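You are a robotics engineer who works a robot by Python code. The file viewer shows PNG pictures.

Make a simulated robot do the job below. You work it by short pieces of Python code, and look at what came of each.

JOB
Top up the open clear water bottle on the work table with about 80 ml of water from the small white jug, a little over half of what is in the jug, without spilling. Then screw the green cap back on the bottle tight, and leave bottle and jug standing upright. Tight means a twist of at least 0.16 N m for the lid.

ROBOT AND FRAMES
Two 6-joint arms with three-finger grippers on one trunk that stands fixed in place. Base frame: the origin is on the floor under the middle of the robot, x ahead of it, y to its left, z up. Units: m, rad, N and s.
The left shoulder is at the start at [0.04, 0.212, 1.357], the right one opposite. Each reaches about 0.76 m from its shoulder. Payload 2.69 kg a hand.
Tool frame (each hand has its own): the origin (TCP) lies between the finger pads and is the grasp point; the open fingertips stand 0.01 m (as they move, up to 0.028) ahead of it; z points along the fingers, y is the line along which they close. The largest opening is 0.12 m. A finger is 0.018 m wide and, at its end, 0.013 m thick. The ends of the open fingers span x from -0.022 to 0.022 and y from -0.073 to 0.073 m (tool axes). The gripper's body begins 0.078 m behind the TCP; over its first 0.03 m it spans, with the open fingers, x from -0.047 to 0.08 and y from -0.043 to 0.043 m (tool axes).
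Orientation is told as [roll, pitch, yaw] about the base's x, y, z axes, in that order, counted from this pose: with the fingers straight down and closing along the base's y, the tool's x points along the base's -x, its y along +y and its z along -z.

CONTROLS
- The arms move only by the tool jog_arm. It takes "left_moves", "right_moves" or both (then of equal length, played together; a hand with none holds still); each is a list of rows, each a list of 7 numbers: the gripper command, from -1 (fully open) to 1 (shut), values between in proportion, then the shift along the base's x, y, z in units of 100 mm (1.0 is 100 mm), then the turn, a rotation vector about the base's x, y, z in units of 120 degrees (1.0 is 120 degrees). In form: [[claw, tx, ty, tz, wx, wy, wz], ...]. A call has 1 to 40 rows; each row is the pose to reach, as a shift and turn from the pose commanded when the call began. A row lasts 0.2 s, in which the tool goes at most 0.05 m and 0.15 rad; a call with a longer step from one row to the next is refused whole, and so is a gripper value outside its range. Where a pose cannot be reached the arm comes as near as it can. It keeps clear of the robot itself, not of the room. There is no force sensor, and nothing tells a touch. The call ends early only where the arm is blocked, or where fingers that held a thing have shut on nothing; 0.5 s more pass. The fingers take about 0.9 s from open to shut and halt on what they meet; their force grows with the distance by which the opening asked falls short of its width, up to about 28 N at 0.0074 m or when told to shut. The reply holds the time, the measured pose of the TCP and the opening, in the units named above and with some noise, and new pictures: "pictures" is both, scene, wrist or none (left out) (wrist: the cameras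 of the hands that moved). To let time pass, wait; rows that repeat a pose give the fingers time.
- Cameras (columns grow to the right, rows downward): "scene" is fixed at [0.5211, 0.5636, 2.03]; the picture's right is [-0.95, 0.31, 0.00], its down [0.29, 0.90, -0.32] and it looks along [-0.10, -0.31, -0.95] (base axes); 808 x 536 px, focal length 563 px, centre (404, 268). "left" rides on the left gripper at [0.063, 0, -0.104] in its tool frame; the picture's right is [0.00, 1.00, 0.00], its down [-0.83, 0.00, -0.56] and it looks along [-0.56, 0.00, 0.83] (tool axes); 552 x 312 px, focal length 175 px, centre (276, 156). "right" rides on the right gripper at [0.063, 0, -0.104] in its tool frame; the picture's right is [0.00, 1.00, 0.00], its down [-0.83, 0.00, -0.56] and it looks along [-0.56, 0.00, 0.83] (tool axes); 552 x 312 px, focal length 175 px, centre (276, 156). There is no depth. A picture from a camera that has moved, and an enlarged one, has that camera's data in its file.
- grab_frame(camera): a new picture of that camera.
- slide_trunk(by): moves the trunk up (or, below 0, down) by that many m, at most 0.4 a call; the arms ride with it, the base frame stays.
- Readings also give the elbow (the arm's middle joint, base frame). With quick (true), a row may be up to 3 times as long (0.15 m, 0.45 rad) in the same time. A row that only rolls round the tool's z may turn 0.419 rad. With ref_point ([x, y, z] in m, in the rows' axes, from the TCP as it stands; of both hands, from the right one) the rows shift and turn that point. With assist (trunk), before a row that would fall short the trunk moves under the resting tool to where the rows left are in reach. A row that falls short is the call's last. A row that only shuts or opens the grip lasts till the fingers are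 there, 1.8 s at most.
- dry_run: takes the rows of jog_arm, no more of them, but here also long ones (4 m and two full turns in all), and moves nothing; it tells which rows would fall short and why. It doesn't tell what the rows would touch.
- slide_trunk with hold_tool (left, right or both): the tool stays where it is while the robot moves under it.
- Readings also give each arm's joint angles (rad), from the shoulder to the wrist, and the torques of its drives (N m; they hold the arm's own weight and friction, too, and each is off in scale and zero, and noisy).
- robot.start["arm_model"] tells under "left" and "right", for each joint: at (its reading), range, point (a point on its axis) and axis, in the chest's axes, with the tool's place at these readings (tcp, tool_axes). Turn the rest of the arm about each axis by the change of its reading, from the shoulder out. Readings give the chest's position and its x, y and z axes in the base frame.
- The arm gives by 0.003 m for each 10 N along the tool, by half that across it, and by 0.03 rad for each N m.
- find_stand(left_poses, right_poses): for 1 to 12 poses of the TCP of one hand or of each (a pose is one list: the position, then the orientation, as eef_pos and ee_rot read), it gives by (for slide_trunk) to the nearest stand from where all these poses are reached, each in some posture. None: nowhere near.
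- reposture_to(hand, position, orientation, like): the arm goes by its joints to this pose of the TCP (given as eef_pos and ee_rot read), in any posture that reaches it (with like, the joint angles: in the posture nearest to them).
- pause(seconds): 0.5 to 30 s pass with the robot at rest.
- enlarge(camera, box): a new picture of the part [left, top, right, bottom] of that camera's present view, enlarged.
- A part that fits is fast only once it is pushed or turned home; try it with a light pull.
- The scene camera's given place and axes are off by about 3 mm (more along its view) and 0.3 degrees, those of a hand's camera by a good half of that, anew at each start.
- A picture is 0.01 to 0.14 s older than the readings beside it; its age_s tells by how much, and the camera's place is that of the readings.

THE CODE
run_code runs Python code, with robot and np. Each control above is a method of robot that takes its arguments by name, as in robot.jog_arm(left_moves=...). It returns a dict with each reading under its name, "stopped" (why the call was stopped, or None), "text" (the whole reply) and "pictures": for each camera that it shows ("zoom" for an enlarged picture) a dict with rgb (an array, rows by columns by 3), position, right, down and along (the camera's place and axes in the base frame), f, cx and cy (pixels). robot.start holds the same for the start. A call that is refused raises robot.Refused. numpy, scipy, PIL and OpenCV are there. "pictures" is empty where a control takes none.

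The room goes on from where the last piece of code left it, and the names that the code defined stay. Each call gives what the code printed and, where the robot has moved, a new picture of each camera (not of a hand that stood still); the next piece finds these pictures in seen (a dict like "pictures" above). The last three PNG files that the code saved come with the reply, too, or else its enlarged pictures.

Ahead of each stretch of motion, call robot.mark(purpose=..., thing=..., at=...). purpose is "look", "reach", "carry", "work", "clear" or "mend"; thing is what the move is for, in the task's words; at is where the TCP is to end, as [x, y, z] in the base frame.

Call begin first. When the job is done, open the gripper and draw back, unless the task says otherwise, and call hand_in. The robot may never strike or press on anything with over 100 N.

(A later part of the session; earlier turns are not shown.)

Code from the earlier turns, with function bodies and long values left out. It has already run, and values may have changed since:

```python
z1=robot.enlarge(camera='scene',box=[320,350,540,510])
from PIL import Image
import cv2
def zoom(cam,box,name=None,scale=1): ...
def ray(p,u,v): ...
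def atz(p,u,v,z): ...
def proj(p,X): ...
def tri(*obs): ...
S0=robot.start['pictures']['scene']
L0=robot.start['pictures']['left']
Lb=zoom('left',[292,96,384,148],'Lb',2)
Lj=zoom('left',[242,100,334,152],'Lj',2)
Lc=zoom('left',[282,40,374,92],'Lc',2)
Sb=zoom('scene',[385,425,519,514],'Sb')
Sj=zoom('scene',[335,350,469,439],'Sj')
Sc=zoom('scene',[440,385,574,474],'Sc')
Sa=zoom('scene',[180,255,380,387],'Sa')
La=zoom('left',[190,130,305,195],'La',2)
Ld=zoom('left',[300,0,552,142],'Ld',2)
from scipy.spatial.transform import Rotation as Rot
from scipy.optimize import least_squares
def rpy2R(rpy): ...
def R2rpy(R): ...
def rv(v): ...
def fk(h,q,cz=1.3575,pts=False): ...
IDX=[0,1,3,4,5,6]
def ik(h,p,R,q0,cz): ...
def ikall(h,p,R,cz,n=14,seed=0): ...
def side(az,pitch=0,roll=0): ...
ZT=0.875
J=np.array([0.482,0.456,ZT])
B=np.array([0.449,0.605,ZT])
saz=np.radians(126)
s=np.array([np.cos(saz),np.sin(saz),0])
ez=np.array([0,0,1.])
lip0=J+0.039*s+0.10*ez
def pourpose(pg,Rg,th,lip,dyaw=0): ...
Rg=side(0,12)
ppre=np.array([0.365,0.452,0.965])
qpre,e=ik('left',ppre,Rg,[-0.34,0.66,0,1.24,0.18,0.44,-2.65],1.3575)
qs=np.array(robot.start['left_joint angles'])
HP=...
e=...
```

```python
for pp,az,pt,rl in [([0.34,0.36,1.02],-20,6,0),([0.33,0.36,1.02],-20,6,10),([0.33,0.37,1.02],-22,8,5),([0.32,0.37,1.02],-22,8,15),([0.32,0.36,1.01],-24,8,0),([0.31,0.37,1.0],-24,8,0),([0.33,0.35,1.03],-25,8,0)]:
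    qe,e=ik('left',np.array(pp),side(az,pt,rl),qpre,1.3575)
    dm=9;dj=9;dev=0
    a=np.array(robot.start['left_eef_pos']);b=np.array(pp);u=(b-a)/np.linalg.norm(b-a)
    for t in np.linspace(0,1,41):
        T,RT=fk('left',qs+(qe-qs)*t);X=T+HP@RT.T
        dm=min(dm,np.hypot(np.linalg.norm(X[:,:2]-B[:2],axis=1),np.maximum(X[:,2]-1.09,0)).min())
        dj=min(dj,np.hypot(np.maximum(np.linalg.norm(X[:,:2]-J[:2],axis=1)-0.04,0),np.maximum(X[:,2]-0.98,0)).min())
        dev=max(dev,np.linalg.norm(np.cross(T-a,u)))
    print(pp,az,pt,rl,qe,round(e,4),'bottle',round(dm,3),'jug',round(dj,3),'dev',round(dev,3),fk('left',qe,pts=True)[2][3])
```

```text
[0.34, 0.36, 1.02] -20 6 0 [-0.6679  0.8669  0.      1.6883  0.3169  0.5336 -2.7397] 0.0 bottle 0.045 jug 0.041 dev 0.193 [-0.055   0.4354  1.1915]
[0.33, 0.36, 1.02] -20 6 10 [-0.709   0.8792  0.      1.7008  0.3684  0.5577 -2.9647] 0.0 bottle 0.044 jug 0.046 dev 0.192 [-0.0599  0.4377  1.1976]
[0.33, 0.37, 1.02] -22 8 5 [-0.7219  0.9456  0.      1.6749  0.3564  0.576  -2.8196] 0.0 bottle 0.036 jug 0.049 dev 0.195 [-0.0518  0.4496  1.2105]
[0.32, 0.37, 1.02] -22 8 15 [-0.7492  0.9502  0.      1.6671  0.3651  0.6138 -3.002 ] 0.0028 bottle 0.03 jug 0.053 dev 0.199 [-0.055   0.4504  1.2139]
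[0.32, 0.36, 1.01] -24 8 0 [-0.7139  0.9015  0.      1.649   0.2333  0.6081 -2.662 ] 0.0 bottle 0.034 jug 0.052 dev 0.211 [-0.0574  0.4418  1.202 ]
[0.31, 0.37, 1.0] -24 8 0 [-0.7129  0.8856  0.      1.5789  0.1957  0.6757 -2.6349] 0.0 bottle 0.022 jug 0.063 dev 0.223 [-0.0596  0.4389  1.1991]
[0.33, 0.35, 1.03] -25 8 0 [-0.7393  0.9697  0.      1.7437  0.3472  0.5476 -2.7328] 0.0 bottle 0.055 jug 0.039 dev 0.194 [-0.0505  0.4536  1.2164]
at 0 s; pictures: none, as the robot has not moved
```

```python
from scipy.optimize import minimize
def clear(qa,qb,n=13):
    dm=9;dj=9;dev=0;L=0;a=fk('left',qa)[0];b=fk('left',qb)[0];u=(b-a)/np.linalg.norm(b-a);Tp=a
    for t in np.linspace(0,1,n):
        T,RT=fk('left',qa+(qb-qa)*t);X=T+HP@RT.T
        dm=min(dm,np.hypot(np.linalg.norm(X[:,:2]-B[:2],axis=1),np.maximum(X[:,2]-1.09,0)).min())
        dj=min(dj,np.hypot(np.maximum(np.linalg.norm(X[:,:2]-J[:2],axis=1)-0.04,0),np.maximum(X[:,2]-0.98,0)).min())
        dev=max(dev,np.linalg.norm(np.cross(T-a,u)));L+=np.linalg.norm(T-Tp);Tp=T
    return dm,dj,dev,L
pgo=np.array([0.40,0.452,0.945])
def cost(x):
    q=np.zeros(7);q[IDX]=x
    dm,dj,dev,L=clear(qs,q);T,RT=fk('left',q)
    ang=np.linalg.norm(Rot.from_matrix(RT@side(0,10).T).as_rotvec())
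    return L+np.linalg.norm(T-pgo)+0.1*ang+10*max(0,0.105-dm)+10*max(0,0.06-dj)+10*max(0,dev-0.17)+5*max(0,-0.15-RT[2,2])
r=minimize(cost,[-0.65,0.8,1.9,0.3,0.3,-2.8],method='Nelder-Mead',bounds=[(-1.0,1),(0.3,1.3),(1,2.3),(-1,1),(0.25,1),(-2.85,-1.5)],options=dict(maxfev=1500))
qm=np.zeros(7);qm[IDX]=r.x
print(qm,clear(qs,qm,41),fk('left',qm,pts=True))
```

```text
[-0.4931  1.2927  0.      1.8448  0.9855  0.2544 -2.3472] (np.float64(0.1048933406779675), np.float64(0.0797437880068772), np.float64(0.09390026410149781), np.float64(0.3773413350322172)) (array([0.4471, 0.3861, 1.1376]), array([[ 0.3058, -0.1821,  0.9345],
       [ 0.5128, -0.7955, -0.3229],
       [ 0.8022,  0.5779, -0.1499]]), [array([0.0408, 0.1472, 1.3576]), array([0.0408, 0.2118, 1.3576]), array([0.0293, 0.2965, 1.3363]), array([0.0271, 0.4938, 1.2736]), array([0.0977, 0.4995, 1.2338]), array([0.2412, 0.4573, 1.1705]), array([0.2926, 0.4395, 1.1624])])
at 0 s; pictures: none, as the robot has not moved
```

```python
def interp(p0,R0_,p1,R1,n):
    w=Rot.from_matrix(R1@R0_.T).as_rotvec()
    return [(p0+(p1-p0)*t,rv(w*t)@R0_) for t in np.linspace(0,1,n+1)[1:]]
def track(h,poses,q,cz=1.3575,show=True):
    out=[]
    for p,R in poses:
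        q,e=ik(h,p,R,q,cz);out.append(q)
        if show: print('   ',np.round(p,3),np.round(q[IDX],2),round(e,4))
    return out
for x in ([-0.62,1.1,1.85,0.75,0.35,-2.6],[-0.6,1.05,1.85,0.8,0.3,-2.7],[-0.58,1.15,1.85,0.85,0.3,-2.55]):
    q=np.zeros(7);q[IDX]=x;T,RT=fk('left',q)
    print(x,np.round(clear(qs,q,41),3),T,RT[:,2],RT[:,0])
    track('left',interp(T,RT,np.array([0.385,0.456,0.952]),side(-2,10),5),q)
```

```text
[-0.62, 1.1, 1.85, 0.75, 0.35, -2.6] [0.083 0.031 0.13  0.452] [0.3948 0.3634 1.0814] [ 0.9315 -0.3396 -0.1304] [0.2351 0.2884 0.9282]
    [0.393 0.382 1.056] [-0.58  1.01  1.76  0.59  0.34 -2.56] 0.0
    [0.391 0.4   1.03 ] [-0.54  0.92  1.66  0.45  0.34 -2.54] 0.0
    [0.389 0.419 1.004] [-0.48  0.84  1.55  0.33  0.37 -2.54] 0.0
    [0.387 0.437 0.978] [-0.43  0.76  1.42  0.25  0.41 -2.58] 0.0
    [0.385 0.456 0.952] [-0.35  0.7   1.26  0.19  0.48 -2.63] 0.0
[-0.6, 1.05, 1.85, 0.8, 0.3, -2.7] [0.082 0.025 0.121 0.447] [0.3963 0.3673 1.0719] [ 0.9445 -0.2945 -0.1454] [0.2292 0.274  0.934 ]
    [0.394 0.385 1.048] [-0.56  0.97  1.76  0.62  0.3  -2.64] 0.0
    [0.392 0.403 1.024] [-0.52  0.89  1.66  0.47  0.32 -2.59] 0.0
    [0.39  0.421 1.   ] [-0.48  0.82  1.54  0.35  0.36 -2.58] 0.0
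    [0.387 0.438 0.976] [-0.42  0.76  1.41  0.26  0.41 -2.6 ] 0.0
    [0.385 0.456 0.952] [-0.35  0.7   1.26  0.19  0.48 -2.63] 0.0
[-0.58, 1.15, 1.85, 0.85, 0.3, -2.55] [0.087 0.039 0.114 0.425] [0.4117 0.373  1.0927] [ 0.9352 -0.3207 -0.1503] [0.2681 0.3637 0.8921]
    [0.406 0.39  1.065] [-0.55  1.04  1.77  0.66  0.29 -2.51] 0.0
    [0.401 0.406 1.036] [-0.51  0.95  1.67  0.49  0.3  -2.49] 0.0
    [0.396 0.423 1.008] [-0.47  0.86  1.56  0.35  0.34 -2.51] 0.0
    [0.39  0.439 0.98 ] [-0.42  0.77  1.43  0.26  0.39 -2.56] 0.0
    [0.385 0.456 0.952] [-0.35  0.7   1.26  0.19  0.48 -2.63] 0.0
at 0 s; pictures: none, as the robot has not moved
```

```python
q=np.zeros(7);q[IDX]=[-0.55,1.22,1.85,0.9,0.28,-2.47];T,RT=fk('left',q)
print(np.round(clear(qs,q,41),3),T)
robot.mark(purpose='reach',thing='small white jug',at=[0.472,0.456,0.917])
r=robot.reposture_to(hand='left',position=T.tolist(),orientation=R2rpy(RT).tolist(),like=q.tolist())
print(r['text'])
```

```text
[0.094 0.056 0.107 0.406] [0.4262 0.3778 1.1099]
time: 2.8
left_eef_pos: [0.4269, 0.3782, 1.1092]
left_ee_rot: [1.241, 1.044, -2.201]
left_gripper_width: 0.1202
left_joint angles: [-0.545, 1.22, 0.0, 1.85, 0.892, 0.271, -2.463]
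left_joint torques: [4.75, 7.44, 0.42, 0.99, 0.05, 2.15, 0.0]
left_elbow: [0.0142, 0.4846, 1.26]
right_eef_pos: [0.5522, -0.2115, 1.1359]
right_ee_rot: [0.001, 0.003, 0.002]
right_gripper_width: 0.1201
right_joint angles: [1.213, 0.0, 0.0, 0.792, 0.0, -2.007, 0.0]
right_joint torques: [10.89, -0.55, 0.02, 4.89, 0.02, 0.1, 0.0]
right_elbow: [0.325, -0.2125, 1.2831]
trunk travel left (down, up): [-0.484, 0.013]
chest position: [0.0011, 0.0, 1.3578]
chest axes: [[1.0, 0.0, -0.0003], [0.0, 1.0, -0.0001], [0.0003, 0.0001, 1.0]]
at 3 s; pictures: scene, left
```

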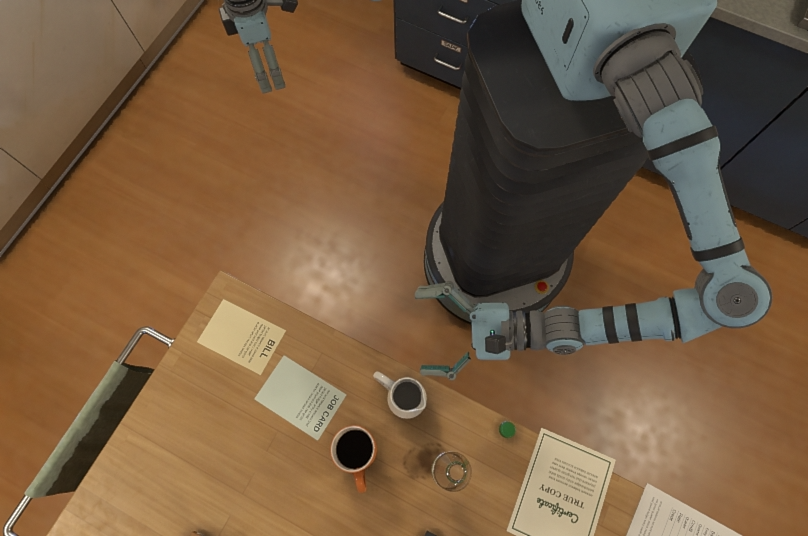

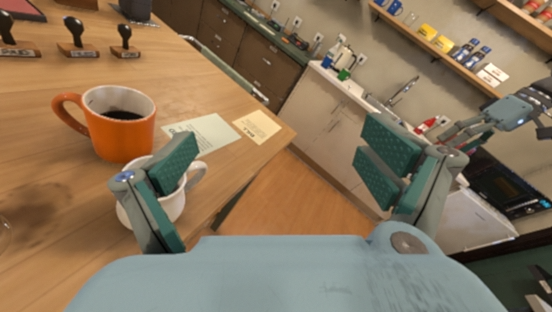

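```python
L1=seen['left']
L1a=zoom('left',[150,85,310,175],'L1a',2)
CMD={'left':[T.copy(),RT.copy(),-1.0],'right':[np.array([0.552,-0.2116,1.136]),rpy2R([0,0.002,0.001]),-1.0]}
last=r
def down(yaw): return rpy2R([0,0,np.radians(yaw)])
def camat(p,R):
    return dict(position=p+R@[0.063,0,-0.104],right=R@[0,1,0],down=R@[-0.8315,0,-0.5555],along=R@[-0.5555,0,0.8315],f=175.3,cx=276,cy=156)
qr=np.array(r['right_joint angles'])
for p in ([0.52,-0.08,1.12],[0.53,-0.07,1.13],[0.51,-0.06,1.09],[0.50,-0.06,1.05],[0.48,-0.06,1.03]):
    for yaw in (145,152):
        q,e=ik('right',np.array(p),down(yaw),qr+[0,0,0,0,0,0,-2.3],1.3575)
        c=camat(np.array(p),down(yaw))
        print(p,yaw,np.round(q[IDX],2),round(e,4),proj(c,[B,B+0.1*ez,B+0.21*ez]).round().tolist())
for H in ([0.51,-0.06,0.90],[0.50,-0.06,0.92],[0.48,-0.06,0.90]):
    for az in (-40,-50,-60):
        q,e=ik('left',np.array(H),side(az,12),[0.2,-0.2,0,1,-1.2,0.8,-2],1.3575);print(H,az,np.round(q[IDX],2),round(e,4))
```

```text
[0.52, -0.08, 1.12] 145 [ 1.14 -0.29  0.84 -0.14 -2.01 -2.32] 0.0088 [[118.0, 227.0], [91.0, 259.0], [49.0, 309.0]]
[0.52, -0.08, 1.12] 152 [ 1.14 -0.29  0.84 -0.14 -2.01 -2.44] 0.0088 [[90.0, 214.0], [56.0, 246.0], [1.0, 298.0]]
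[0.53, -0.07, 1.13] 145 [ 1.17 -0.3   0.82 -0.13 -2.01 -2.3 ] 0.0005 [[124.0, 225.0], [99.0, 256.0], [60.0, 304.0]]
[0.53, -0.07, 1.13] 152 [ 1.17 -0.3   0.82 -0.13 -2.01 -2.43] 0.0005 [[98.0, 212.0], [66.0, 243.0], [15.0, 293.0]]
[0.51, -0.06, 1.09] 145 [ 1.01 -0.35  0.98 -0.2  -2.01 -2.32] 0.0005 [[110.0, 232.0], [80.0, 267.0], [31.0, 324.0]]
[0.51, -0.06, 1.09] 152 [ 1.01 -0.35  0.98 -0.2  -2.01 -2.44] 0.0005 [[82.0, 219.0], [43.0, 254.0], [-22.0, 314.0]]
[0.5, -0.06, 1.05] 145 [ 0.9  -0.35  1.02 -0.23 -1.94 -2.34] 0.0 [[96.0, 243.0], [60.0, 284.0], [0.0, 352.0]]
[0.5, -0.06, 1.05] 152 [ 0.9  -0.35  1.02 -0.23 -1.94 -2.46] 0.0 [[64.0, 229.0], [18.0, 271.0], [-64.0, 344.0]]
[0.48, -0.06, 1.03] 145 [ 0.79 -0.38  1.15 -0.28 -1.96 -2.37] 0.0 [[82.0, 247.0], [41.0, 291.0], [-30.0, 367.0]]
[0.48, -0.06, 1.03] 152 [ 0.79 -0.38  1.15 -0.28 -1.96 -2.49] 0.0 [[47.0, 232.0], [-6.0, 277.0], [-104.0, 360.0]]
[0.51, -0.06, 0.9] -40 [ 0.4  -0.26  0.51 -1.13  0.56 -2.48] 0.0
[0.51, -0.06, 0.9] -50 [ 0.58 -0.2   0.21 -1.17  0.74 -2.5 ] 0.0031
[0.51, -0.06, 0.9] -60 [ 0.63 -0.17  0.21 -1.39  0.84 -2.33] 0.0149
[0.5, -0.06, 0.92] -40 [ 0.25 -0.29  0.85 -1.51  0.52 -2.11] 0.0
[0.5, -0.06, 0.92] -50 [ 0.35 -0.22  0.72 -1.55  0.7  -2.06] 0.0
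[0.5, -0.06, 0.92] -60 [ 0.56 -0.16  0.37 -1.47  0.88 -2.22] 0.0
[0.48, -0.06, 0.9] -40 [ 0.22 -0.28  0.8  -1.36  0.54 -2.27] 0.0
[0.48, -0.06, 0.9] -50 [ 0.32 -0.22  0.67 -1.45  0.71 -2.19] 0.0
[0.48, -0.06, 0.9] -60 [ 0.58 -0.16  0.21 -1.35  0.9  -2.4 ] 0.0004
at 3 s; pictures: L1a.png
```

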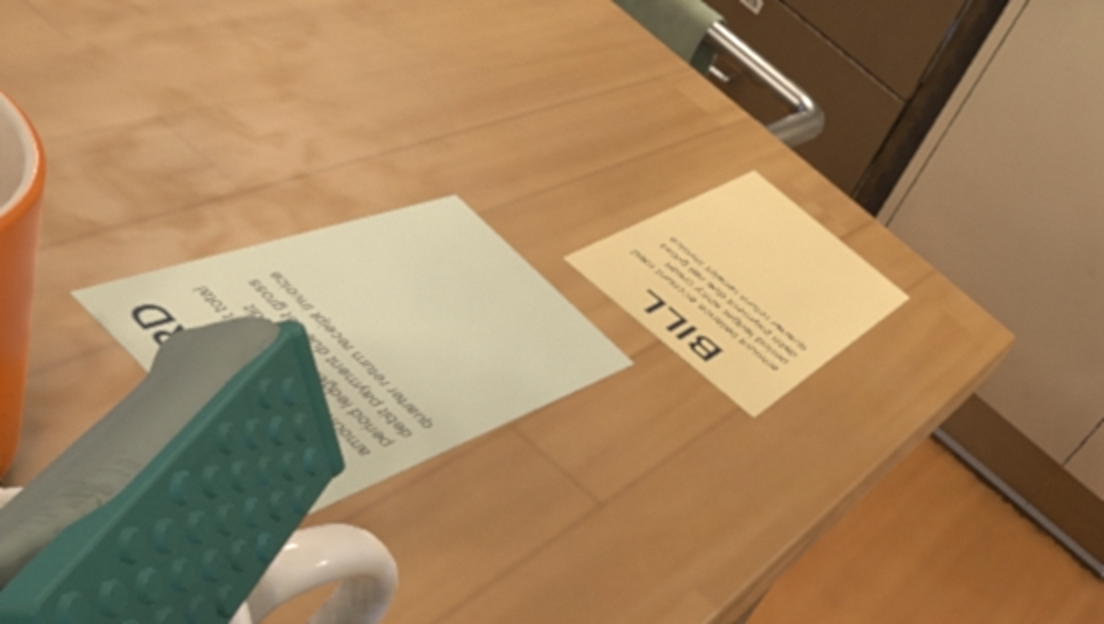

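```python
from scipy.interpolate import PchipInterpolator, CubicSpline
from scipy.spatial.transform import RotationSpline, Slerp
def ease(n,a=0.25):
    t=np.linspace(0,1,n+1)[1:];v=1/(1-a)
    return np.where(t<a,v*t*t/(2*a),np.where(t>1-a,1-v*(1-t)**2/(2*a),v*(t-a/2)))
def path(h,wps,n,a=0.25,wr=0.15):
    P=[CMD[h][0]]+[np.array(w[0],float) for w in wps];Rs=[CMD[h][1]]+[w[1] for w in wps]
    d=[0]+[np.hypot(np.linalg.norm(P[i+1]-P[i]),wr*np.linalg.norm(Rot.from_matrix(Rs[i+1]@Rs[i].T).as_rotvec()))+1e-9 for i in range(len(P)-1)]
    u=np.cumsum(d);u/=u[-1];t=np.clip(ease(n,a),0,1)
    pp=PchipInterpolator(u,np.array(P))(t)
    rr=(Slerp if len(P)==2 else RotationSpline)(u,Rot.from_matrix(np.array(Rs)))(t).as_matrix()
    return list(zip(pp,rr))
def rows(h,poses,g=None):
    p0,Rc,g0=CMD[h]
    if g is None: g=g0
    g=np.broadcast_to(g,(len(poses),))
    out=[]
    for (p,R),gi in zip(poses,g):
        w=Rot.from_matrix(R@Rc.T).as_rotvec()
        out.append([float(gi)]+((p-p0)/0.1).tolist()+(w/np.radians(120)).tolist())
    return out
def stepmax(h,poses):
    ps=[(CMD[h][0],CMD[h][1])]+list(poses)
    return round(max(np.linalg.norm(b[0]-a[0]) for a,b in zip(ps,ps[1:])),4),round(max(np.linalg.norm(Rot.from_matrix(b[1]@a[1].T).as_rotvec()) for a,b in zip(ps,ps[1:])),4)
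LOG=[]
def go(left=None,right=None,gl=None,gr=None,dry=False,quiet=False,**kw):
    global last
    a={}
    if left is not None: a['left_moves']=rows('left',left,gl)
    if right is not None: a['right_moves']=rows('right',right,gr)
    if dry:
        print([stepmax(h,p) for h,p in(('left',left),('right',right)) if p is not None])
        d=robot.dry_run(**a);print(d['text']);return d
    r=robot.jog_arm(**a,**kw);last=r;LOG.append({k:v for k,v in r.items() if k!='pictures'})
    for h,p in(('left',left),('right',right)):
        if p is None: continue
        CMD[h]=[np.array(p[-1][0]),np.array(p[-1][1]),a[h+'_moves'][-1][0]]
        if not quiet: rep(r,h)
    if r['stopped']: print('STOPPED',r['text'])
    return r
def rep(r,h):
    print(h,'t',r['time'],'pos',r[h+'_eef_pos'],'err mm',np.round(1000*(np.array(r[h+'_eef_pos'])-CMD[h][0]),1),'roterr',np.round(Rot.from_matrix(rpy2R(r[h+'_ee_rot'])@CMD[h][1].T).as_rotvec(),4),'w',r[h+'_gripper_width'],'\n   q',r[h+'_joint angles'],'tau',r[h+'_joint torques'],'chest',r['chest position'])
pl=path('left',[([0.385,0.453,0.968],side(-3,9))],24)
pr=path('right',[([0.53,-0.08,1.115],down(152))],24)
track('left',pl[::4]+pl[-1:],np.array(last['left_joint angles']))
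track('right',pr[::4]+pr[-1:],np.array(last['right_joint angles']))
d=go(pl,pr,dry=True);print(d.keys())
```

```text
[0.426 0.378 1.109] [-0.55  1.22  1.85  0.9   0.28 -2.47] 0.0
    [0.421 0.387 1.094] [-0.54  1.16  1.81  0.81  0.27 -2.48] 0.0
    [0.412 0.403 1.063] [-0.52  1.04  1.73  0.64  0.28 -2.5 ] 0.0
    [0.403 0.42  1.031] [-0.49  0.93  1.63  0.48  0.31 -2.53] 0.0
    [0.394 0.436 1.   ] [-0.45  0.83  1.5   0.35  0.37 -2.59] 0.0
    [0.387 0.45  0.974] [-0.41  0.75  1.36  0.28  0.44 -2.65] 0.0
    [0.385 0.453 0.968] [-0.39  0.73  1.33  0.27  0.47 -2.67] 0.0
    [ 0.552 -0.211  1.136] [ 1.21 -0.    0.79 -0.   -2.01 -0.01] 0.001
    [ 0.549 -0.196  1.134] [ 1.21 -0.03  0.79 -0.01 -2.01 -0.28] 0.0024
    [ 0.545 -0.168  1.129] [ 1.19 -0.09  0.81 -0.04 -2.01 -0.81] 0.0039
    [ 0.54  -0.138  1.124] [ 1.17 -0.16  0.83 -0.07 -2.01 -1.36] 0.0038
    [ 0.535 -0.109  1.12 ] [ 1.14 -0.22  0.85 -0.1  -2.01 -1.9 ] 0.002
    [ 0.531 -0.085  1.116] [ 1.13 -0.27  0.86 -0.13 -2.   -2.35] 0.0
    [ 0.53  -0.08   1.115] [ 1.13 -0.29  0.86 -0.13 -2.   -2.45] 0.0
[(np.float64(0.0092), np.float64(0.0299)), (np.float64(0.0075), np.float64(0.1473))]
right hand would fall short: row 7, 8, 9, 10, 11, 12, 13, 14 (row 7: joint 5 at its end (1 is at the shoulder); short by 0.004 m and 0.052 rad; another posture of the arm reaches the last pose; with assist the robot looks for a place from which the rows are in reach)
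dict_keys(['stopped', 'text', 'right hand would fall short', 'pictures'])
at 3 s; pictures: scene
```

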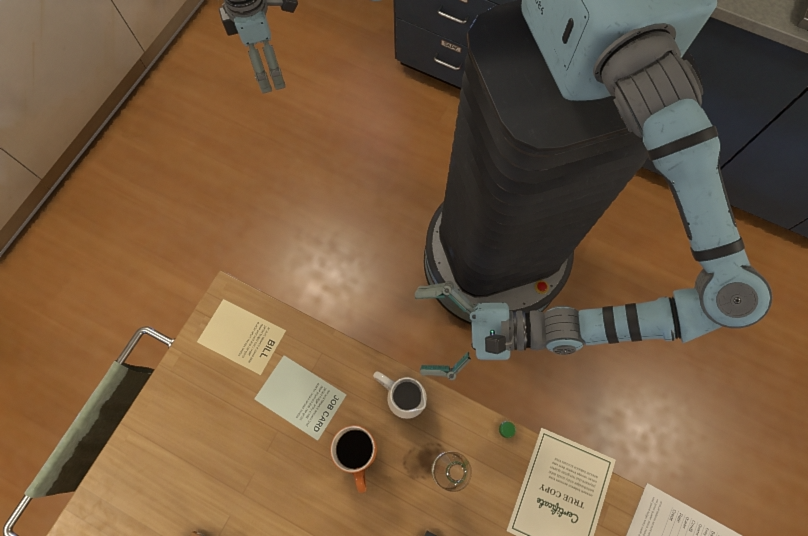

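```python
pr=path('right',[([0.553,-0.145,1.122],down(76)),([0.538,-0.08,1.115],down(152))],24)
d=go(pl,pr,dry=True)
if 'short' not in d['text']:
    robot.mark(purpose='reach',thing='small white jug',at=[0.472,0.456,0.917])
    r=go(pl,pr)
```

```text
[(np.float64(0.0092), np.float64(0.0299)), (np.float64(0.0076), np.float64(0.1475))]
every row is in reach
left t 7.9 pos [0.3853, 0.4538, 0.9678] err mm [ 0.3  0.8 -0.2] roterr [-0.0019  0.0028 -0.0031] w 0.1202 
   q [-0.391, 0.735, 0.0, 1.333, 0.26, 0.459, -2.665] tau [2.73, 7.3, 0.18, 1.87, 0.51, 1.77, -0.04] chest [0.001, 0.0001, 1.3578]
right t 7.9 pos [0.5376, -0.0804, 1.1153] err mm [-0.4 -0.4  0.3] roterr [-0.0036 -0.0026 -0.0029] w 0.1201 
   q [1.175, -0.276, 0.0, 0.759, -0.117, -1.943, -2.436] tau [11.89, -2.5, 0.24, 5.23, -0.03, -0.06, 0.2] chest [0.001, 0.0001, 1.3578]
at 8 s; pictures: scene, right, left
```

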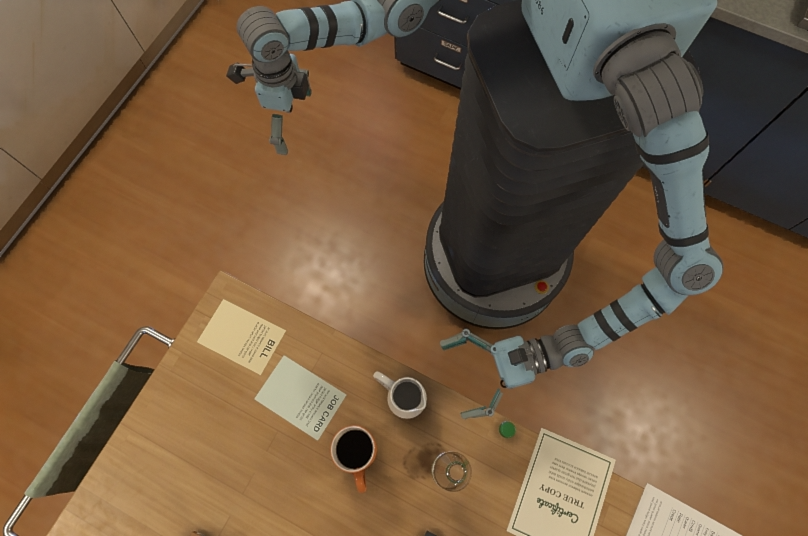

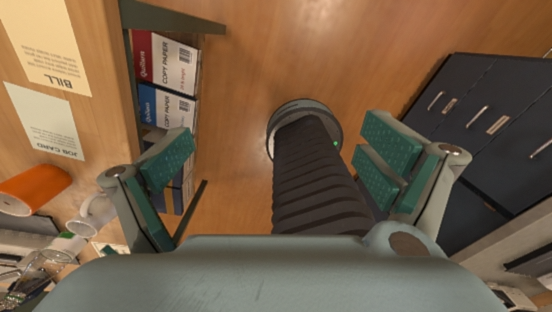

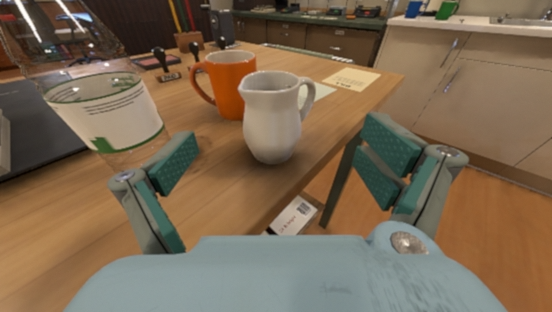

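```python
L2=seen['left'];R2=seen['right']
L2j=zoom('left',[182,62,376,172],'L2j',2)
L2b=zoom('left',[0,0,318,180],'L2b',2)
R2b=zoom('right',[0,185,210,304],'R2b',2)
```

```text
at 8 s; pictures: L2j.png, L2b.png, R2b.png
```

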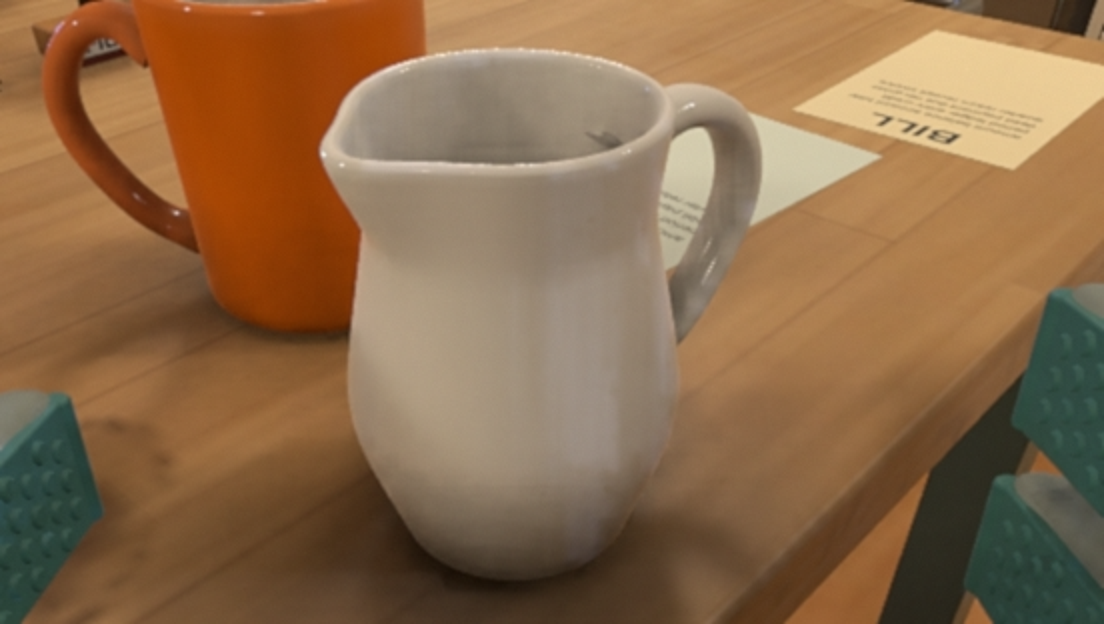

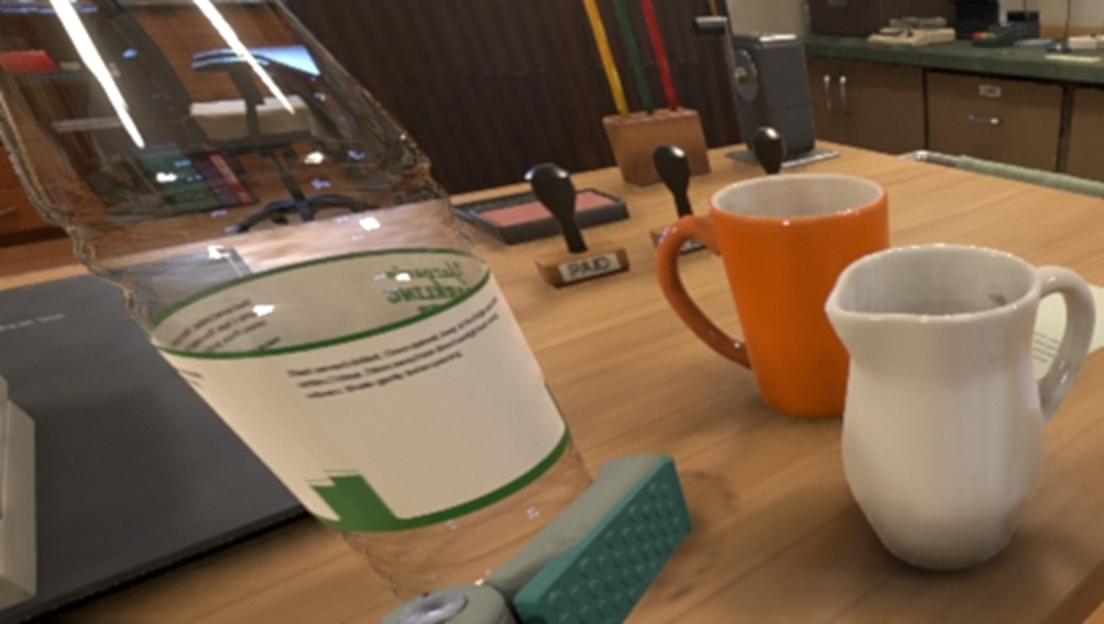

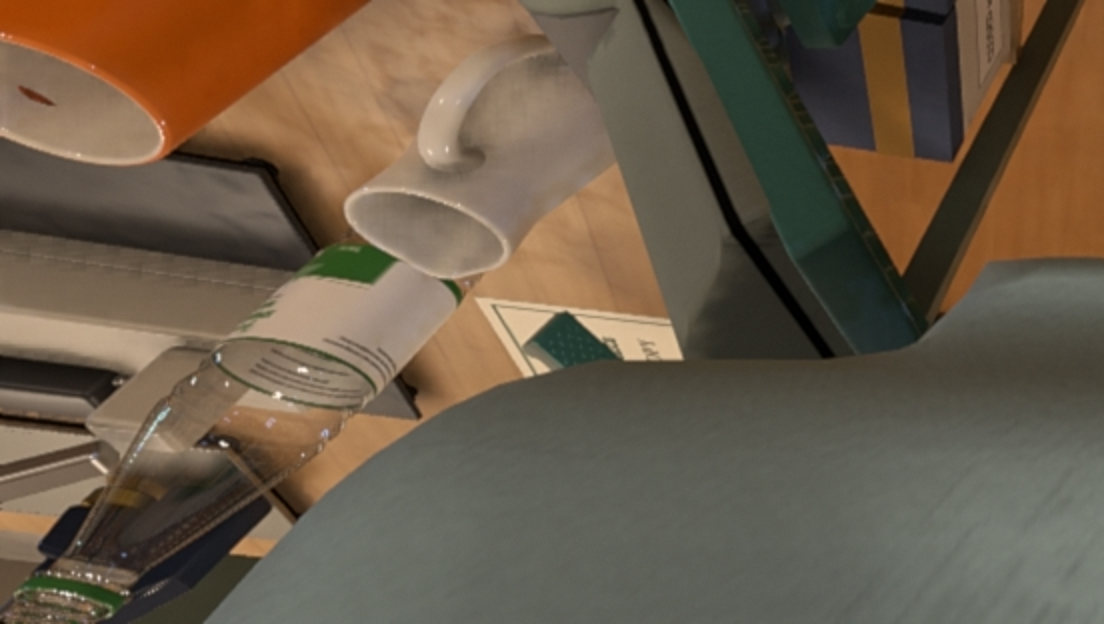

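```python
uvS={'b1':(223.3,299.5),'b2':(286,331),'b3':(261,375.2),'b4':(197,342),'j1':(284,355.6),'j2':(346.6,394.6),'j3':(319,439.5),'j4':(255,398.5),'c1':(541.5,427.8),'c2':(616,460),'c4':(506.5,533)}
PT={k:atz(S0,*v,ZT) for k,v in uvS.items()}
def subpix(p,uv,w=5):
    g=cv2.GaussianBlur(p['rgb'][:,:,1].astype(np.float32),(0,0),0.7)
    c=np.array([[uv]],np.float32)-0.5
    cv2.cornerSubPix(g,c,(w,w),(-1,-1),(3,60,0.001));return c[0,0]+0.5
def zat(cam,p,X,f=6):
    W,H=(808,536) if cam=='scene' else (552,312)
    u,v=proj(p,X);w=int(np.ceil(W/f));h=int(np.ceil(H/f))
    l=int(np.clip(u-w/2,0,W-w));t=int(np.clip(v-h/2,0,H-h))
    return zoom(cam,[l,t,l+w,t+h])
OBS=[]
def add(view,p,k,uv): OBS.append((view,p,k,subpix(p,uv)))
def auto(view,cam,p,k,f=4,rad=16):
    z=zat(cam,p,PT[k],f);uv=proj(z,PT[k]);g=cv2.GaussianBlur(z['rgb'][:,:,1].astype(np.float32),(0,0),1.5)
    e=cv2.cornerMinEigenVal(g,7);yy,xx=np.mgrid[:e.shape[0],:e.shape[1]];e[np.hypot(xx-uv[0],yy-uv[1])>rad]=0
    y,x=np.unravel_index(e.argmax(),e.shape);add(view,z,k,(x+.5,y+.5))
for k in ['b1','b2','b3','b4','j1','j2','j3','j4']: auto('S','scene',S0,k,4,10)
add('S',Sc,'c1',(612,258))
for k in ['c2','c4']:
    z=zat('scene',S0,PT[k],6);add('S',z,k,proj(z,PT[k]))
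for k,uv in dict(b1=(249,497),b2=(440,310),b3=(618,433),b4=(423,602),j1=(555,340),j2=(809,144),j3=(963,294),j4=(712,469)).items(): add('L0',La,k,np.array(uv)/2)
for k,uv in dict(c1=(153,177),c4=(323,384)).items(): add('L0',Ld,k,np.array(uv)/2)
for k,uv in dict(b1=(909,298),b2=(755,417),b3=(564,259),b4=(754,171),j1=(633,364),j3=(71,293),j4=(456,195)).items(): add('L1',L1a,k,np.array(uv)/2)
for k in ['b1','b2','b3','b4','j1']: auto('L2','left',L2,k,5,18)
for k in ['b2','b3','j1','j2','j3','j4']: auto('R2','right',R2,k,3,18)
tiles=[]
for v,p,k,uv in OBS:
    t=cv2.getRectSubPix(p['rgb'],(41,41),(float(uv[0]-.5),float(uv[1]-.5)));t=cv2.resize(t,(123,123),interpolation=cv2.INTER_CUBIC)
    cv2.circle(t,(61,61),2,(255,0,0),-1);cv2.putText(t,v+k,(2,12),0,0.45,(0,0,255));tiles.append(t)
while len(tiles)%8: tiles.append(np.zeros_like(tiles[0]))
Image.fromarray(np.vstack([np.hstack(tiles[i:i+8]) for i in range(0,len(tiles),8)])).save('tiles.png')
```

```text
at 8 s; pictures: tiles.png
```

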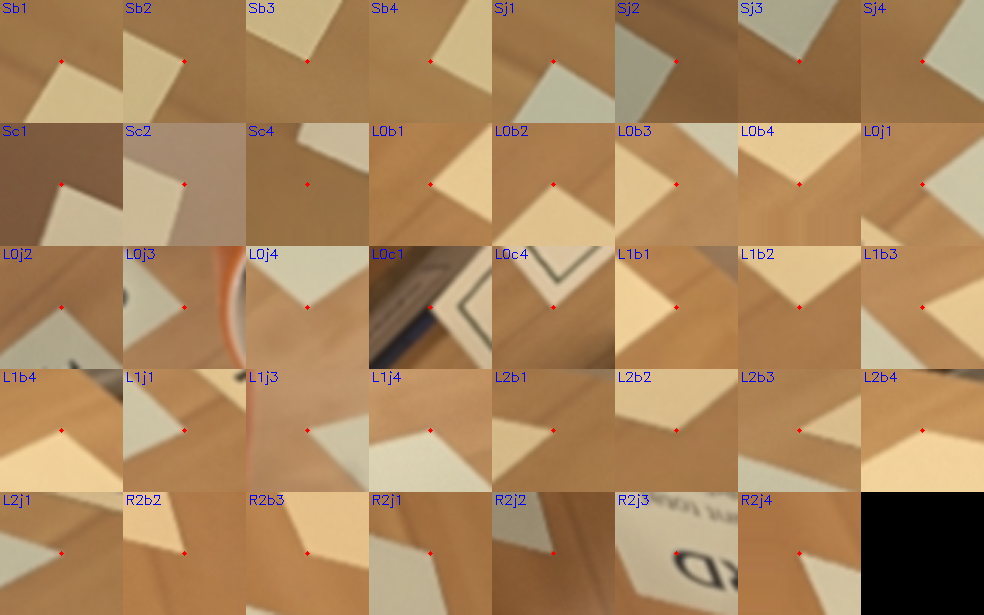

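```python
for i,(v,p,k,uv) in enumerate(OBS):
    if (v,k)==('S','c4'): OBS[i]=(v,p,k,subpix(p,uv+[-3.5,-14.3]))
    if (v,k)==('R2','j3'): OBS[i]=(v,p,k,subpix(p,uv+[-13.3,13.5]))
def camR(p):
    M=np.stack([p['right'],p['down'],p['along']],1);U,_,V=np.linalg.svd(M);return U@V
for p,pos,rot in [(L0,robot.start['left_eef_pos'],robot.start['left_ee_rot']),(L1,[0.4269,0.3782,1.1092],[1.241,1.044,-2.201]),(L2,last['left_eef_pos'],last['left_ee_rot']),(robot.start['pictures']['right'],robot.start['right_eef_pos'],robot.start['right_ee_rot']),(R2,last['right_eef_pos'],last['right_ee_rot'])]:
    R=rpy2R(rot);c=camat(np.array(pos),R)
    print(1000*R.T@(np.array(p['position'])-c['position']),R.T@Rot.from_matrix(camR(p)@camR(c).T).as_rotvec())
def adj(p,m,dv=np.zeros(6)):
    R=camR(p);q=dict(p);q['position']=np.array(p['position'])+R@(m[:3]+dv[:3]);R=R@rv(m[3:6]+dv[3:])
    q['right'],q['down'],q['along']=R.T;q['f']=p['f']*(1+m[6]);return q
EXTRA=[('S',Sc,'cap',(410,269)),('L0',Lc,'cap',(531/2,314/2)),('S',Sb,'mouth',(434,287)),('L0',Lb,'mouth',(710/2,491/2))]
P3={'cap':np.array([0.3127,0.5699,0.8845]),'mouth':np.array([0.4492,0.6051,1.0866])}
def bundle(sf=0.002):
    global MNT,DV,ZT
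    views=sorted({o[0] for o in OBS+EXTRA if o[0]!='S'});ks=sorted(PT);k3=sorted(P3)
    sig={'S':np.array([.003,.003,.006,.005,.005,.005,sf]),'L':np.array([.0017,.0017,.003,.003,.003,.003,sf])};sig['R']=sig['L']
    sv=np.array([.0005]*3+[.0012]*3)
    def unpack(x):
        M={c:x[7*i:7*i+7]*sig[c] for i,c in enumerate('SLR')};o=21
        D={v:x[o+6*i:o+6*i+6]*sv for i,v in enumerate(views)};D['S']=np.zeros(6);o+=6*len(views);n0=o
        zt=x[o]/1000;o+=1
        P={k:np.r_[x[o+2*i:o+2*i+2]/1000,zt] for i,k in enumerate(ks)};o+=2*len(ks)
        P.update({k:x[o+3*i:o+3*i+3]/1000 for i,k in enumerate(k3)})
        return M,D,P,zt,n0
    def f(x):
        M,D,P,zt,n0=unpack(x)
        return np.concatenate([x[:n0]]+[(proj(adj(p,M[v[0]],D[v]),P[k])-uv)/(0.5 if k in PT else 1.0) for v,p,k,uv in OBS+EXTRA])
    x0=np.r_[np.zeros(21+6*len(views)),ZT*1000,np.concatenate([PT[k][:2] for k in ks])*1000,np.concatenate([P3[k] for k in k3])*1000]
    sol=least_squares(f,x0);MNT,DV,P,ZT,n0=unpack(sol.x)
    sd=np.sqrt(np.diag(np.linalg.inv(sol.jac.T@sol.jac)))
    for k in ks: PT[k]=P[k]
    for k in k3: P3[k]=P[k]
    print('cost',sol.cost,'rms',sol.fun[n0:].std(),'ZT',ZT,sd[n0],P3,sd[-3*len(k3):]);print(MNT);print(DV)
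    for a,b in(('b1','b2'),('b2','b3'),('j1','j2'),('j2','j3'),('c1','c2'),('c1','c4')): print(round(np.linalg.norm(PT[a]-PT[b]),4),end=' ')
    print()
bundle(0.01);bundle(0.001)
```

```text
[-0.1    -1.1959 -0.1012] [ 0.002  -0.0006  0.004 ]
[-0.9612  0.0252 -0.7792] [-0.0001 -0.0003  0.007 ]
[-0.6471  0.6985  0.0425] [ 0.0013 -0.0016  0.0039]
[-0.7927 -0.8706 -1.2388] [ 0.0007 -0.0006 -0.002 ]
[ 1.2355 -0.504   0.8549] [ 0.0009 -0.002  -0.004 ]
cost 9.098167586104063 rms 0.3217362090991451 ZT 0.8793695951634338 1.3566848337725215 {'cap': array([0.313 , 0.5662, 0.8894]), 'mouth': array([0.4484, 0.6015, 1.0902])} [1.2293 0.8968 2.2662 1.1973 0.828  1.5677]
{'S': array([-0.0001, -0.0005,  0.0034,  0.0018, -0.0019, -0.0007,  0.0063]), 'L': array([-0.0002,  0.0005, -0.0012,  0.0022, -0.0003,  0.0005, -0.0005]), 'R': array([ 0.0011,  0.0013, -0.    , -0.0016, -0.0017, -0.0004, -0.0011])}
{'L0': array([ 0.0001,  0.0001, -0.    , -0.0001,  0.0002,  0.0006]), 'L1': array([-0.0003, -0.0002,  0.0001,  0.0011, -0.0009, -0.0016]), 'L2': array([ 0.0002,  0.0001, -0.0001, -0.0006,  0.0007,  0.0011]), 'R2': array([ 0.0001,  0.0001, -0.    , -0.0003, -0.0003, -0.0001]), 'S': array([0., 0., 0., 0., 0., 0.])}
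0.1521 0.1019 0.1519 0.1021 0.15 0.2001 
cost 10.118462301476354 rms 0.3192111099762213 ZT 0.8794001104769824 1.3368850230550497 {'cap': array([0.3128, 0.5664, 0.8894]), 'mouth': array([0.4482, 0.6013, 1.0907])} [1.1813 0.8389 2.2547 1.1723 0.79   1.5231]
{'S': array([ 0.0002, -0.    ,  0.0092,  0.0023, -0.002 , -0.0005,  0.0003]), 'L': array([-0.0002,  0.0006, -0.0017,  0.0024, -0.0002,  0.0005, -0.0002]), 'R': array([ 0.0012,  0.0012, -0.0004, -0.0019, -0.0018, -0.0005, -0.    ])}
{'L0': array([ 0.0001,  0.0001, -0.0001, -0.0001,  0.0002,  0.0006]), 'L1': array([-0.0003, -0.0002,  0.0001,  0.0012, -0.0008, -0.0016]), 'L2': array([ 0.0002,  0.0001, -0.0001, -0.0007,  0.0006,  0.001 ]), 'R2': array([ 0.0001,  0.0001, -0.    , -0.0003, -0.0003, -0.0001]), 'S': array([0., 0., 0., 0., 0., 0.])}
0.1523 0.102 0.152 0.1021 0.15 0.2
at 8 s; pictures: none, as the robot has not moved
```

```python
def C(p,view):
    return adj(p,MNT[view[0]],DV.get(view,np.zeros(6)))
def mosaic(cam,p,box,k=6):
    W,H=(808,536) if cam=='scene' else (552,312);w,h=(92,52) if cam!='scene' else (134,89)
    l,t,r_,b=box;out=np.zeros(((b-t)*k,(r_-l)*k,3),np.float32);wt=np.zeros(out.shape[:2],np.float32)
    m=dict(p);m['f']=p['f']*k;m['cx']=(p['cx']-l)*k;m['cy']=(p['cy']-t)*k
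    for y in range(t,b,h-2):
        for x in range(l,r_,w-2):
            x0=min(x,W-w);y0=min(y,H-h);z=zoom(cam,[x0,y0,x0+w,y0+h]);sc=m['f']/z['f']
            A=np.array([[sc,0,m['cx']-.5-sc*(z['cx']-.5)],[0,sc,m['cy']-.5-sc*(z['cy']-.5)]])
            out+=cv2.warpAffine(z['rgb'].astype(np.float32),A,out.shape[1::-1]);wt+=cv2.warpAffine(np.ones(z['rgb'].shape[:2],np.float32),A,out.shape[1::-1])
    m['rgb']=(out/np.maximum(wt,1e-3)[...,None]).clip(0,255).astype(np.uint8)
    return m
def vview(p,X,half=(0.06,0.06),res=0.00015,up=ez):
    # virtual level camera through the same centre, aimed at X
    o=np.array(p['position']);a=X-o;a=a-up*(a@up);D=np.linalg.norm(a);a/=D;rt=np.cross(a,up)
    W=int(2*half[0]/res);H=int(2*half[1]/res)
    uu,vv=np.meshgrid((np.arange(W)+.5-W/2)*res,(np.arange(H)+.5-H/2)*res)
    uv=proj(p,X+uu[...,None]*rt-vv[...,None]*up).astype(np.float32)-.5
    return dict(rgb=cv2.remap(p['rgb'],uv[...,0],uv[...,1],cv2.INTER_CUBIC),position=o,right=rt,down=-up,along=a,f=D/res,cx=W/2,cy=H/2+((X-o)@up)/res)
def sv(p,name,scale=1):
    im=p['rgb'] if isinstance(p,dict) else p
    if scale!=1: im=cv2.resize(im,None,fx=scale,fy=scale,interpolation=cv2.INTER_CUBIC)
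    Image.fromarray(im).save(name+'.png')
M2j=mosaic('left',L2,[230,62,322,172]);M2b=mosaic('left',L2,[0,0,180,200]);MR2=mosaic('right',R2,[0,185,150,312])
B=np.r_[P3['mouth'][:2],ZT]
print(tri((C(Sj,'S'),436,270),(C(Lj,'L0'),280,180)))
J=np.array([0.481,0.453,ZT])
Vj=vview(C(M2j,'L2'),J+0.05*ez,(0.07,0.07),0.00014);sv(Vj,'Vj')
Vb=vview(C(M2b,'L2'),B+0.10*ez,(0.05,0.12),0.00024);Vr=vview(C(MR2,'R2'),B+0.10*ez,(0.05,0.12),0.00024);Vl=vview(C(Lb,'L0'),B+0.10*ez,(0.05,0.12),0.00024)
sv(np.hstack([Vb['rgb'],Vr['rgb']]),'Vb')
Vrj=vview(C(MR2,'R2'),J+0.05*ez,(0.07,0.07),0.0002);sv(Vrj,'Vrj')
```

```text
(array([0.4812, 0.4533, 0.9788]), [[-0.2, -0.2], [0.2, -0.1]])
at 8 s; pictures: Vj.png, Vb.png, Vrj.png
```

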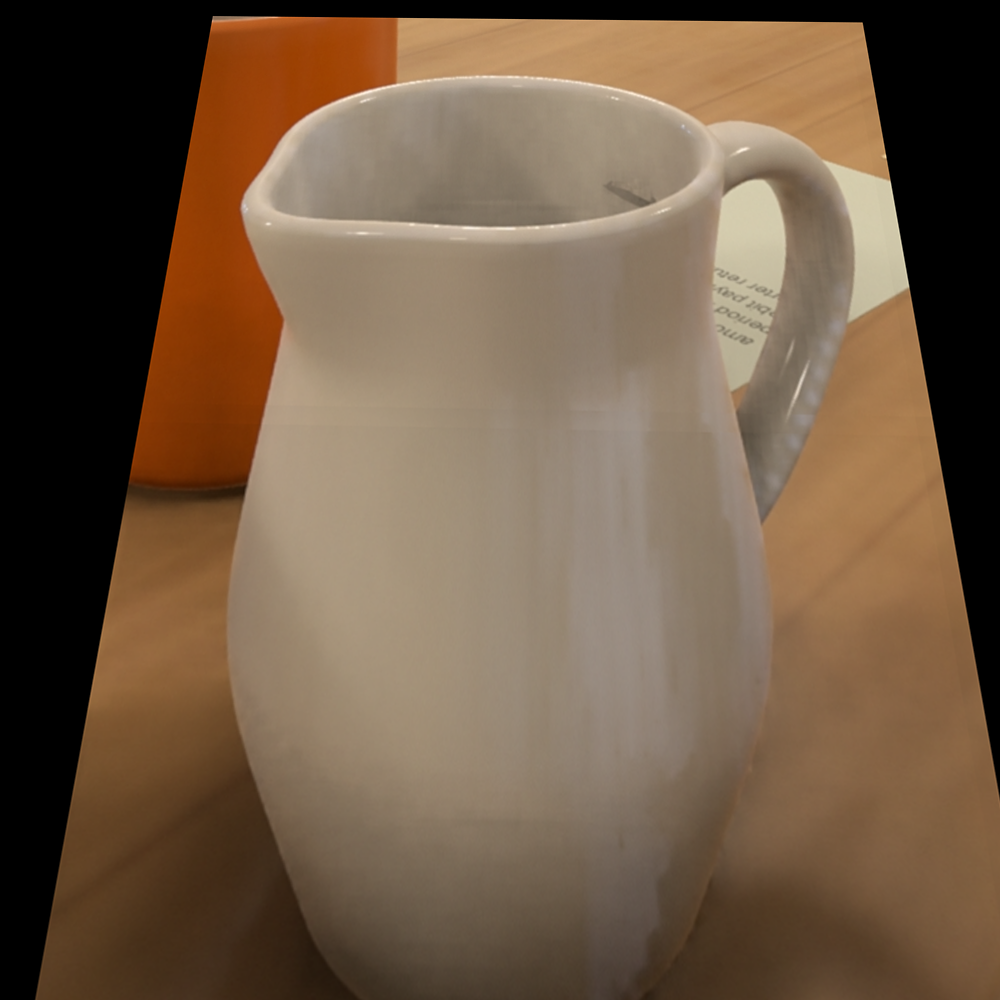

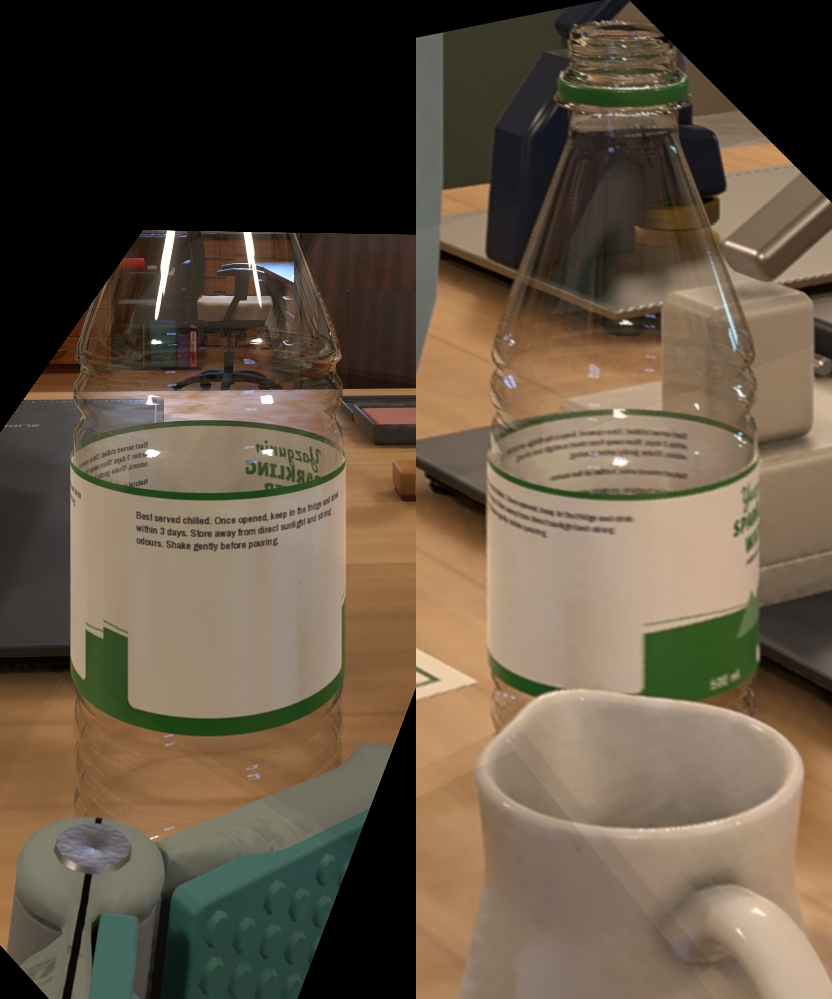

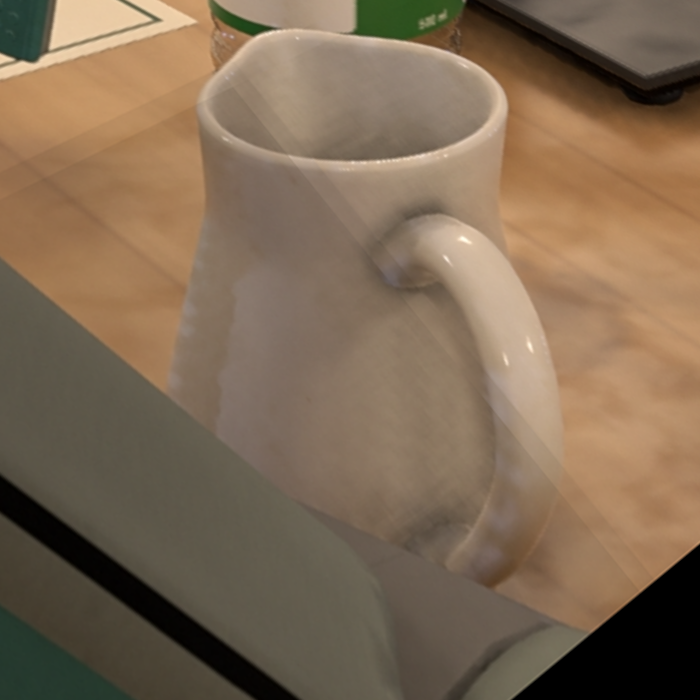

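```python
from scipy.ndimage import map_coordinates, gaussian_filter
def snap(p,pts,nrm,w=6,sg=1.2,sign=0):
    im=gaussian_filter(p['rgb'].astype(float),(sg,sg,0));t=np.arange(-w,w+.01,.25);out=[]
    for c,n in zip(np.asarray(pts,float),np.asarray(nrm,float)):
        X=c+t[:,None]*n-.5;v=np.stack([map_coordinates(im[...,k],[X[:,1],X[:,0]],order=1) for k in range(3)],1)
        g=np.gradient(gaussian_filter(v,(2,0)),axis=0);g=np.linalg.norm(g,axis=1) if sign==0 else sign*g.sum(1)
        out.append(c+t[g.argmax()]*n)
    return np.array(out)
def circ(c,r,a=None):
    a=np.linspace(0,2*np.pi,73) if a is None else np.radians(a)
    return np.asarray(c)+r*np.stack([np.cos(a),np.sin(a),0*a],1)
def snapcirc(p,c,r,a,w=6,sign=0,sg=1.0):
    u=proj(p,circ(c,r,a));tg=proj(p,circ(c,r,np.array(a)+.5))-u;n=np.stack([tg[:,1],-tg[:,0]],1);n/=np.linalg.norm(n,axis=1)[:,None]
    n*=np.sign(((u-proj(p,c))*n).sum(1))[:,None]
    return snap(p,u,n,w,sg,sign)
def fitcirc(obs,c,r,fixz=False):
    def f(x):
        z=c[2] if fixz else x[2]
        return np.array([np.linalg.norm(atz(p,u,v,z)[:2]-x[:2])-x[3] for p,U in obs for u,v in U])*1000
    so=least_squares(f,np.r_[c,r],loss='soft_l1',f_scale=0.15,x_scale=0.001);return so.x,np.median(np.abs(so.fun))
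def draw(p,curves,scale=1,pts=None):
    im=cv2.resize(p['rgb'],None,fx=scale,fy=scale,interpolation=cv2.INTER_CUBIC).copy()
    for i,X in enumerate(curves):
        u=proj(p,X)*scale-.5;cv2.polylines(im,[np.round(np.clip(u,-2e4,2e4)*16).astype(np.int32)],False,[(255,0,0),(0,255,255),(255,255,0),(255,0,255)][i%4],1,cv2.LINE_AA,4)
    if pts is not None:
        for u in pts: cv2.circle(im,tuple(np.round((np.array(u)*scale-.5)*16).astype(int).tolist()),20,(0,0,255),-1,cv2.LINE_AA,4)
    return im
cSj=C(Sj,'S');cLj=C(Lj,'L0')
A=np.arange(175,440,8.)
c0=np.array([0.4812,0.4533,0.9775])
o1=[(cSj,snapcirc(cSj,c0,0.0312,A,5,-1)),(cLj,snapcirc(cLj,c0,0.0312,A,4,-1))]
print('rim outer',fitcirc(o1,c0,0.0312))
o2=[(cSj,snapcirc(cSj,np.r_[c0[:2],ZT+0.033],0.0377,np.arange(-20,180,8.),5,-1))]
print('belly',fitcirc(o2,np.r_[c0[:2],ZT+0.033],0.0377,True))
wc=tri((cSj,436,277),(cLj,278,155))[0];print(wc)
o3=[(cSj,snapcirc(cSj,wc,0.027,np.arange(185,350,6.),7,1)),(cLj,snapcirc(cLj,wc,0.027,np.arange(-65,90,6.),6,1))]
wf=fitcirc(o3,wc,0.027);print('water',wf)
Lp=np.array([(283,330),(277,375),(263,420),(250,480),(237,540),(228,600),(227,640),(233,700),(250,770),(275,850),(300,910),(320,955),(350,994)],float)
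Rp=np.array([(723,160),(722,200),(715,250),(714,290),(720,340),(733,400),(748,460),(762,520),(771,590),(773,640),(767,700),(750,765),(725,845),(700,915),(678,955)],float)
zs=np.arange(0,0.1001,0.005);env=[]
for Pp in (Lp,Rp):
    vv=np.arange(Pp[0,1],Pp[-1,1],8);U=snap(Vj,np.stack([PchipInterpolator(Pp[:,1],Pp[:,0])(vv),vv],1),[[1,0]]*len(vv),4,2)
    env.append([min(np.linalg.norm(atz(Vj,u,v,ZT+z)[:2]-c0[:2]) for u,v in U) for z in zs])
print(np.c_[zs,np.array(env).T]*1000)
sv(draw(cSj,[circ(wf[0][:3],wf[0][3])],2,np.vstack([o1[0][1],o2[0][1],o3[0][1]]))[200:900,400:1200],'a')
sv(draw(cLj,[circ(wf[0][:3],wf[0][3])],4,np.vstack([o1[1][1],o3[1][1]]))[220:1000,620:1450],'b')
```

```text
rim outer (array([0.4812, 0.4533, 0.98  , 0.031 ]), np.float64(0.08254094365279033))
belly (array([0.4812, 0.4528, 0.9125, 0.0376]), np.float64(0.02081202692701123))
[0.4805 0.4532 0.9494]
water (array([0.4809, 0.4534, 0.9499, 0.0272]), np.float64(0.3293591409330391))
[[  0.      26.8138  27.5054]
 [  5.      28.9432  29.5679]
 [ 10.      30.7196  31.1948]
 [ 15.      32.373   32.6958]
 [ 20.      33.865   34.1232]
 [ 25.      35.338   35.6744]
 [ 30.      36.5732  36.9709]
 [ 35.      37.1604  37.694 ]
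 [ 40.      37.1482  37.6143]
 [ 45.      36.4888  36.9394]
 [ 50.      35.4706  36.0772]
 [ 55.      34.39    34.924 ]
 [ 60.      33.2487  33.7989]
 [ 65.      32.0391  32.6729]
 [ 70.      30.8288  31.3709]
 [ 75.      29.9726  30.3366]
 [ 80.      30.9937  29.7046]
 [ 85.      35.1495  29.923 ]
 [ 90.      41.509   30.4543]
 [ 95.      49.2253  31.0351]
 [100.      57.7572  31.2538]]
at 8 s; pictures: a.png, b.png
```

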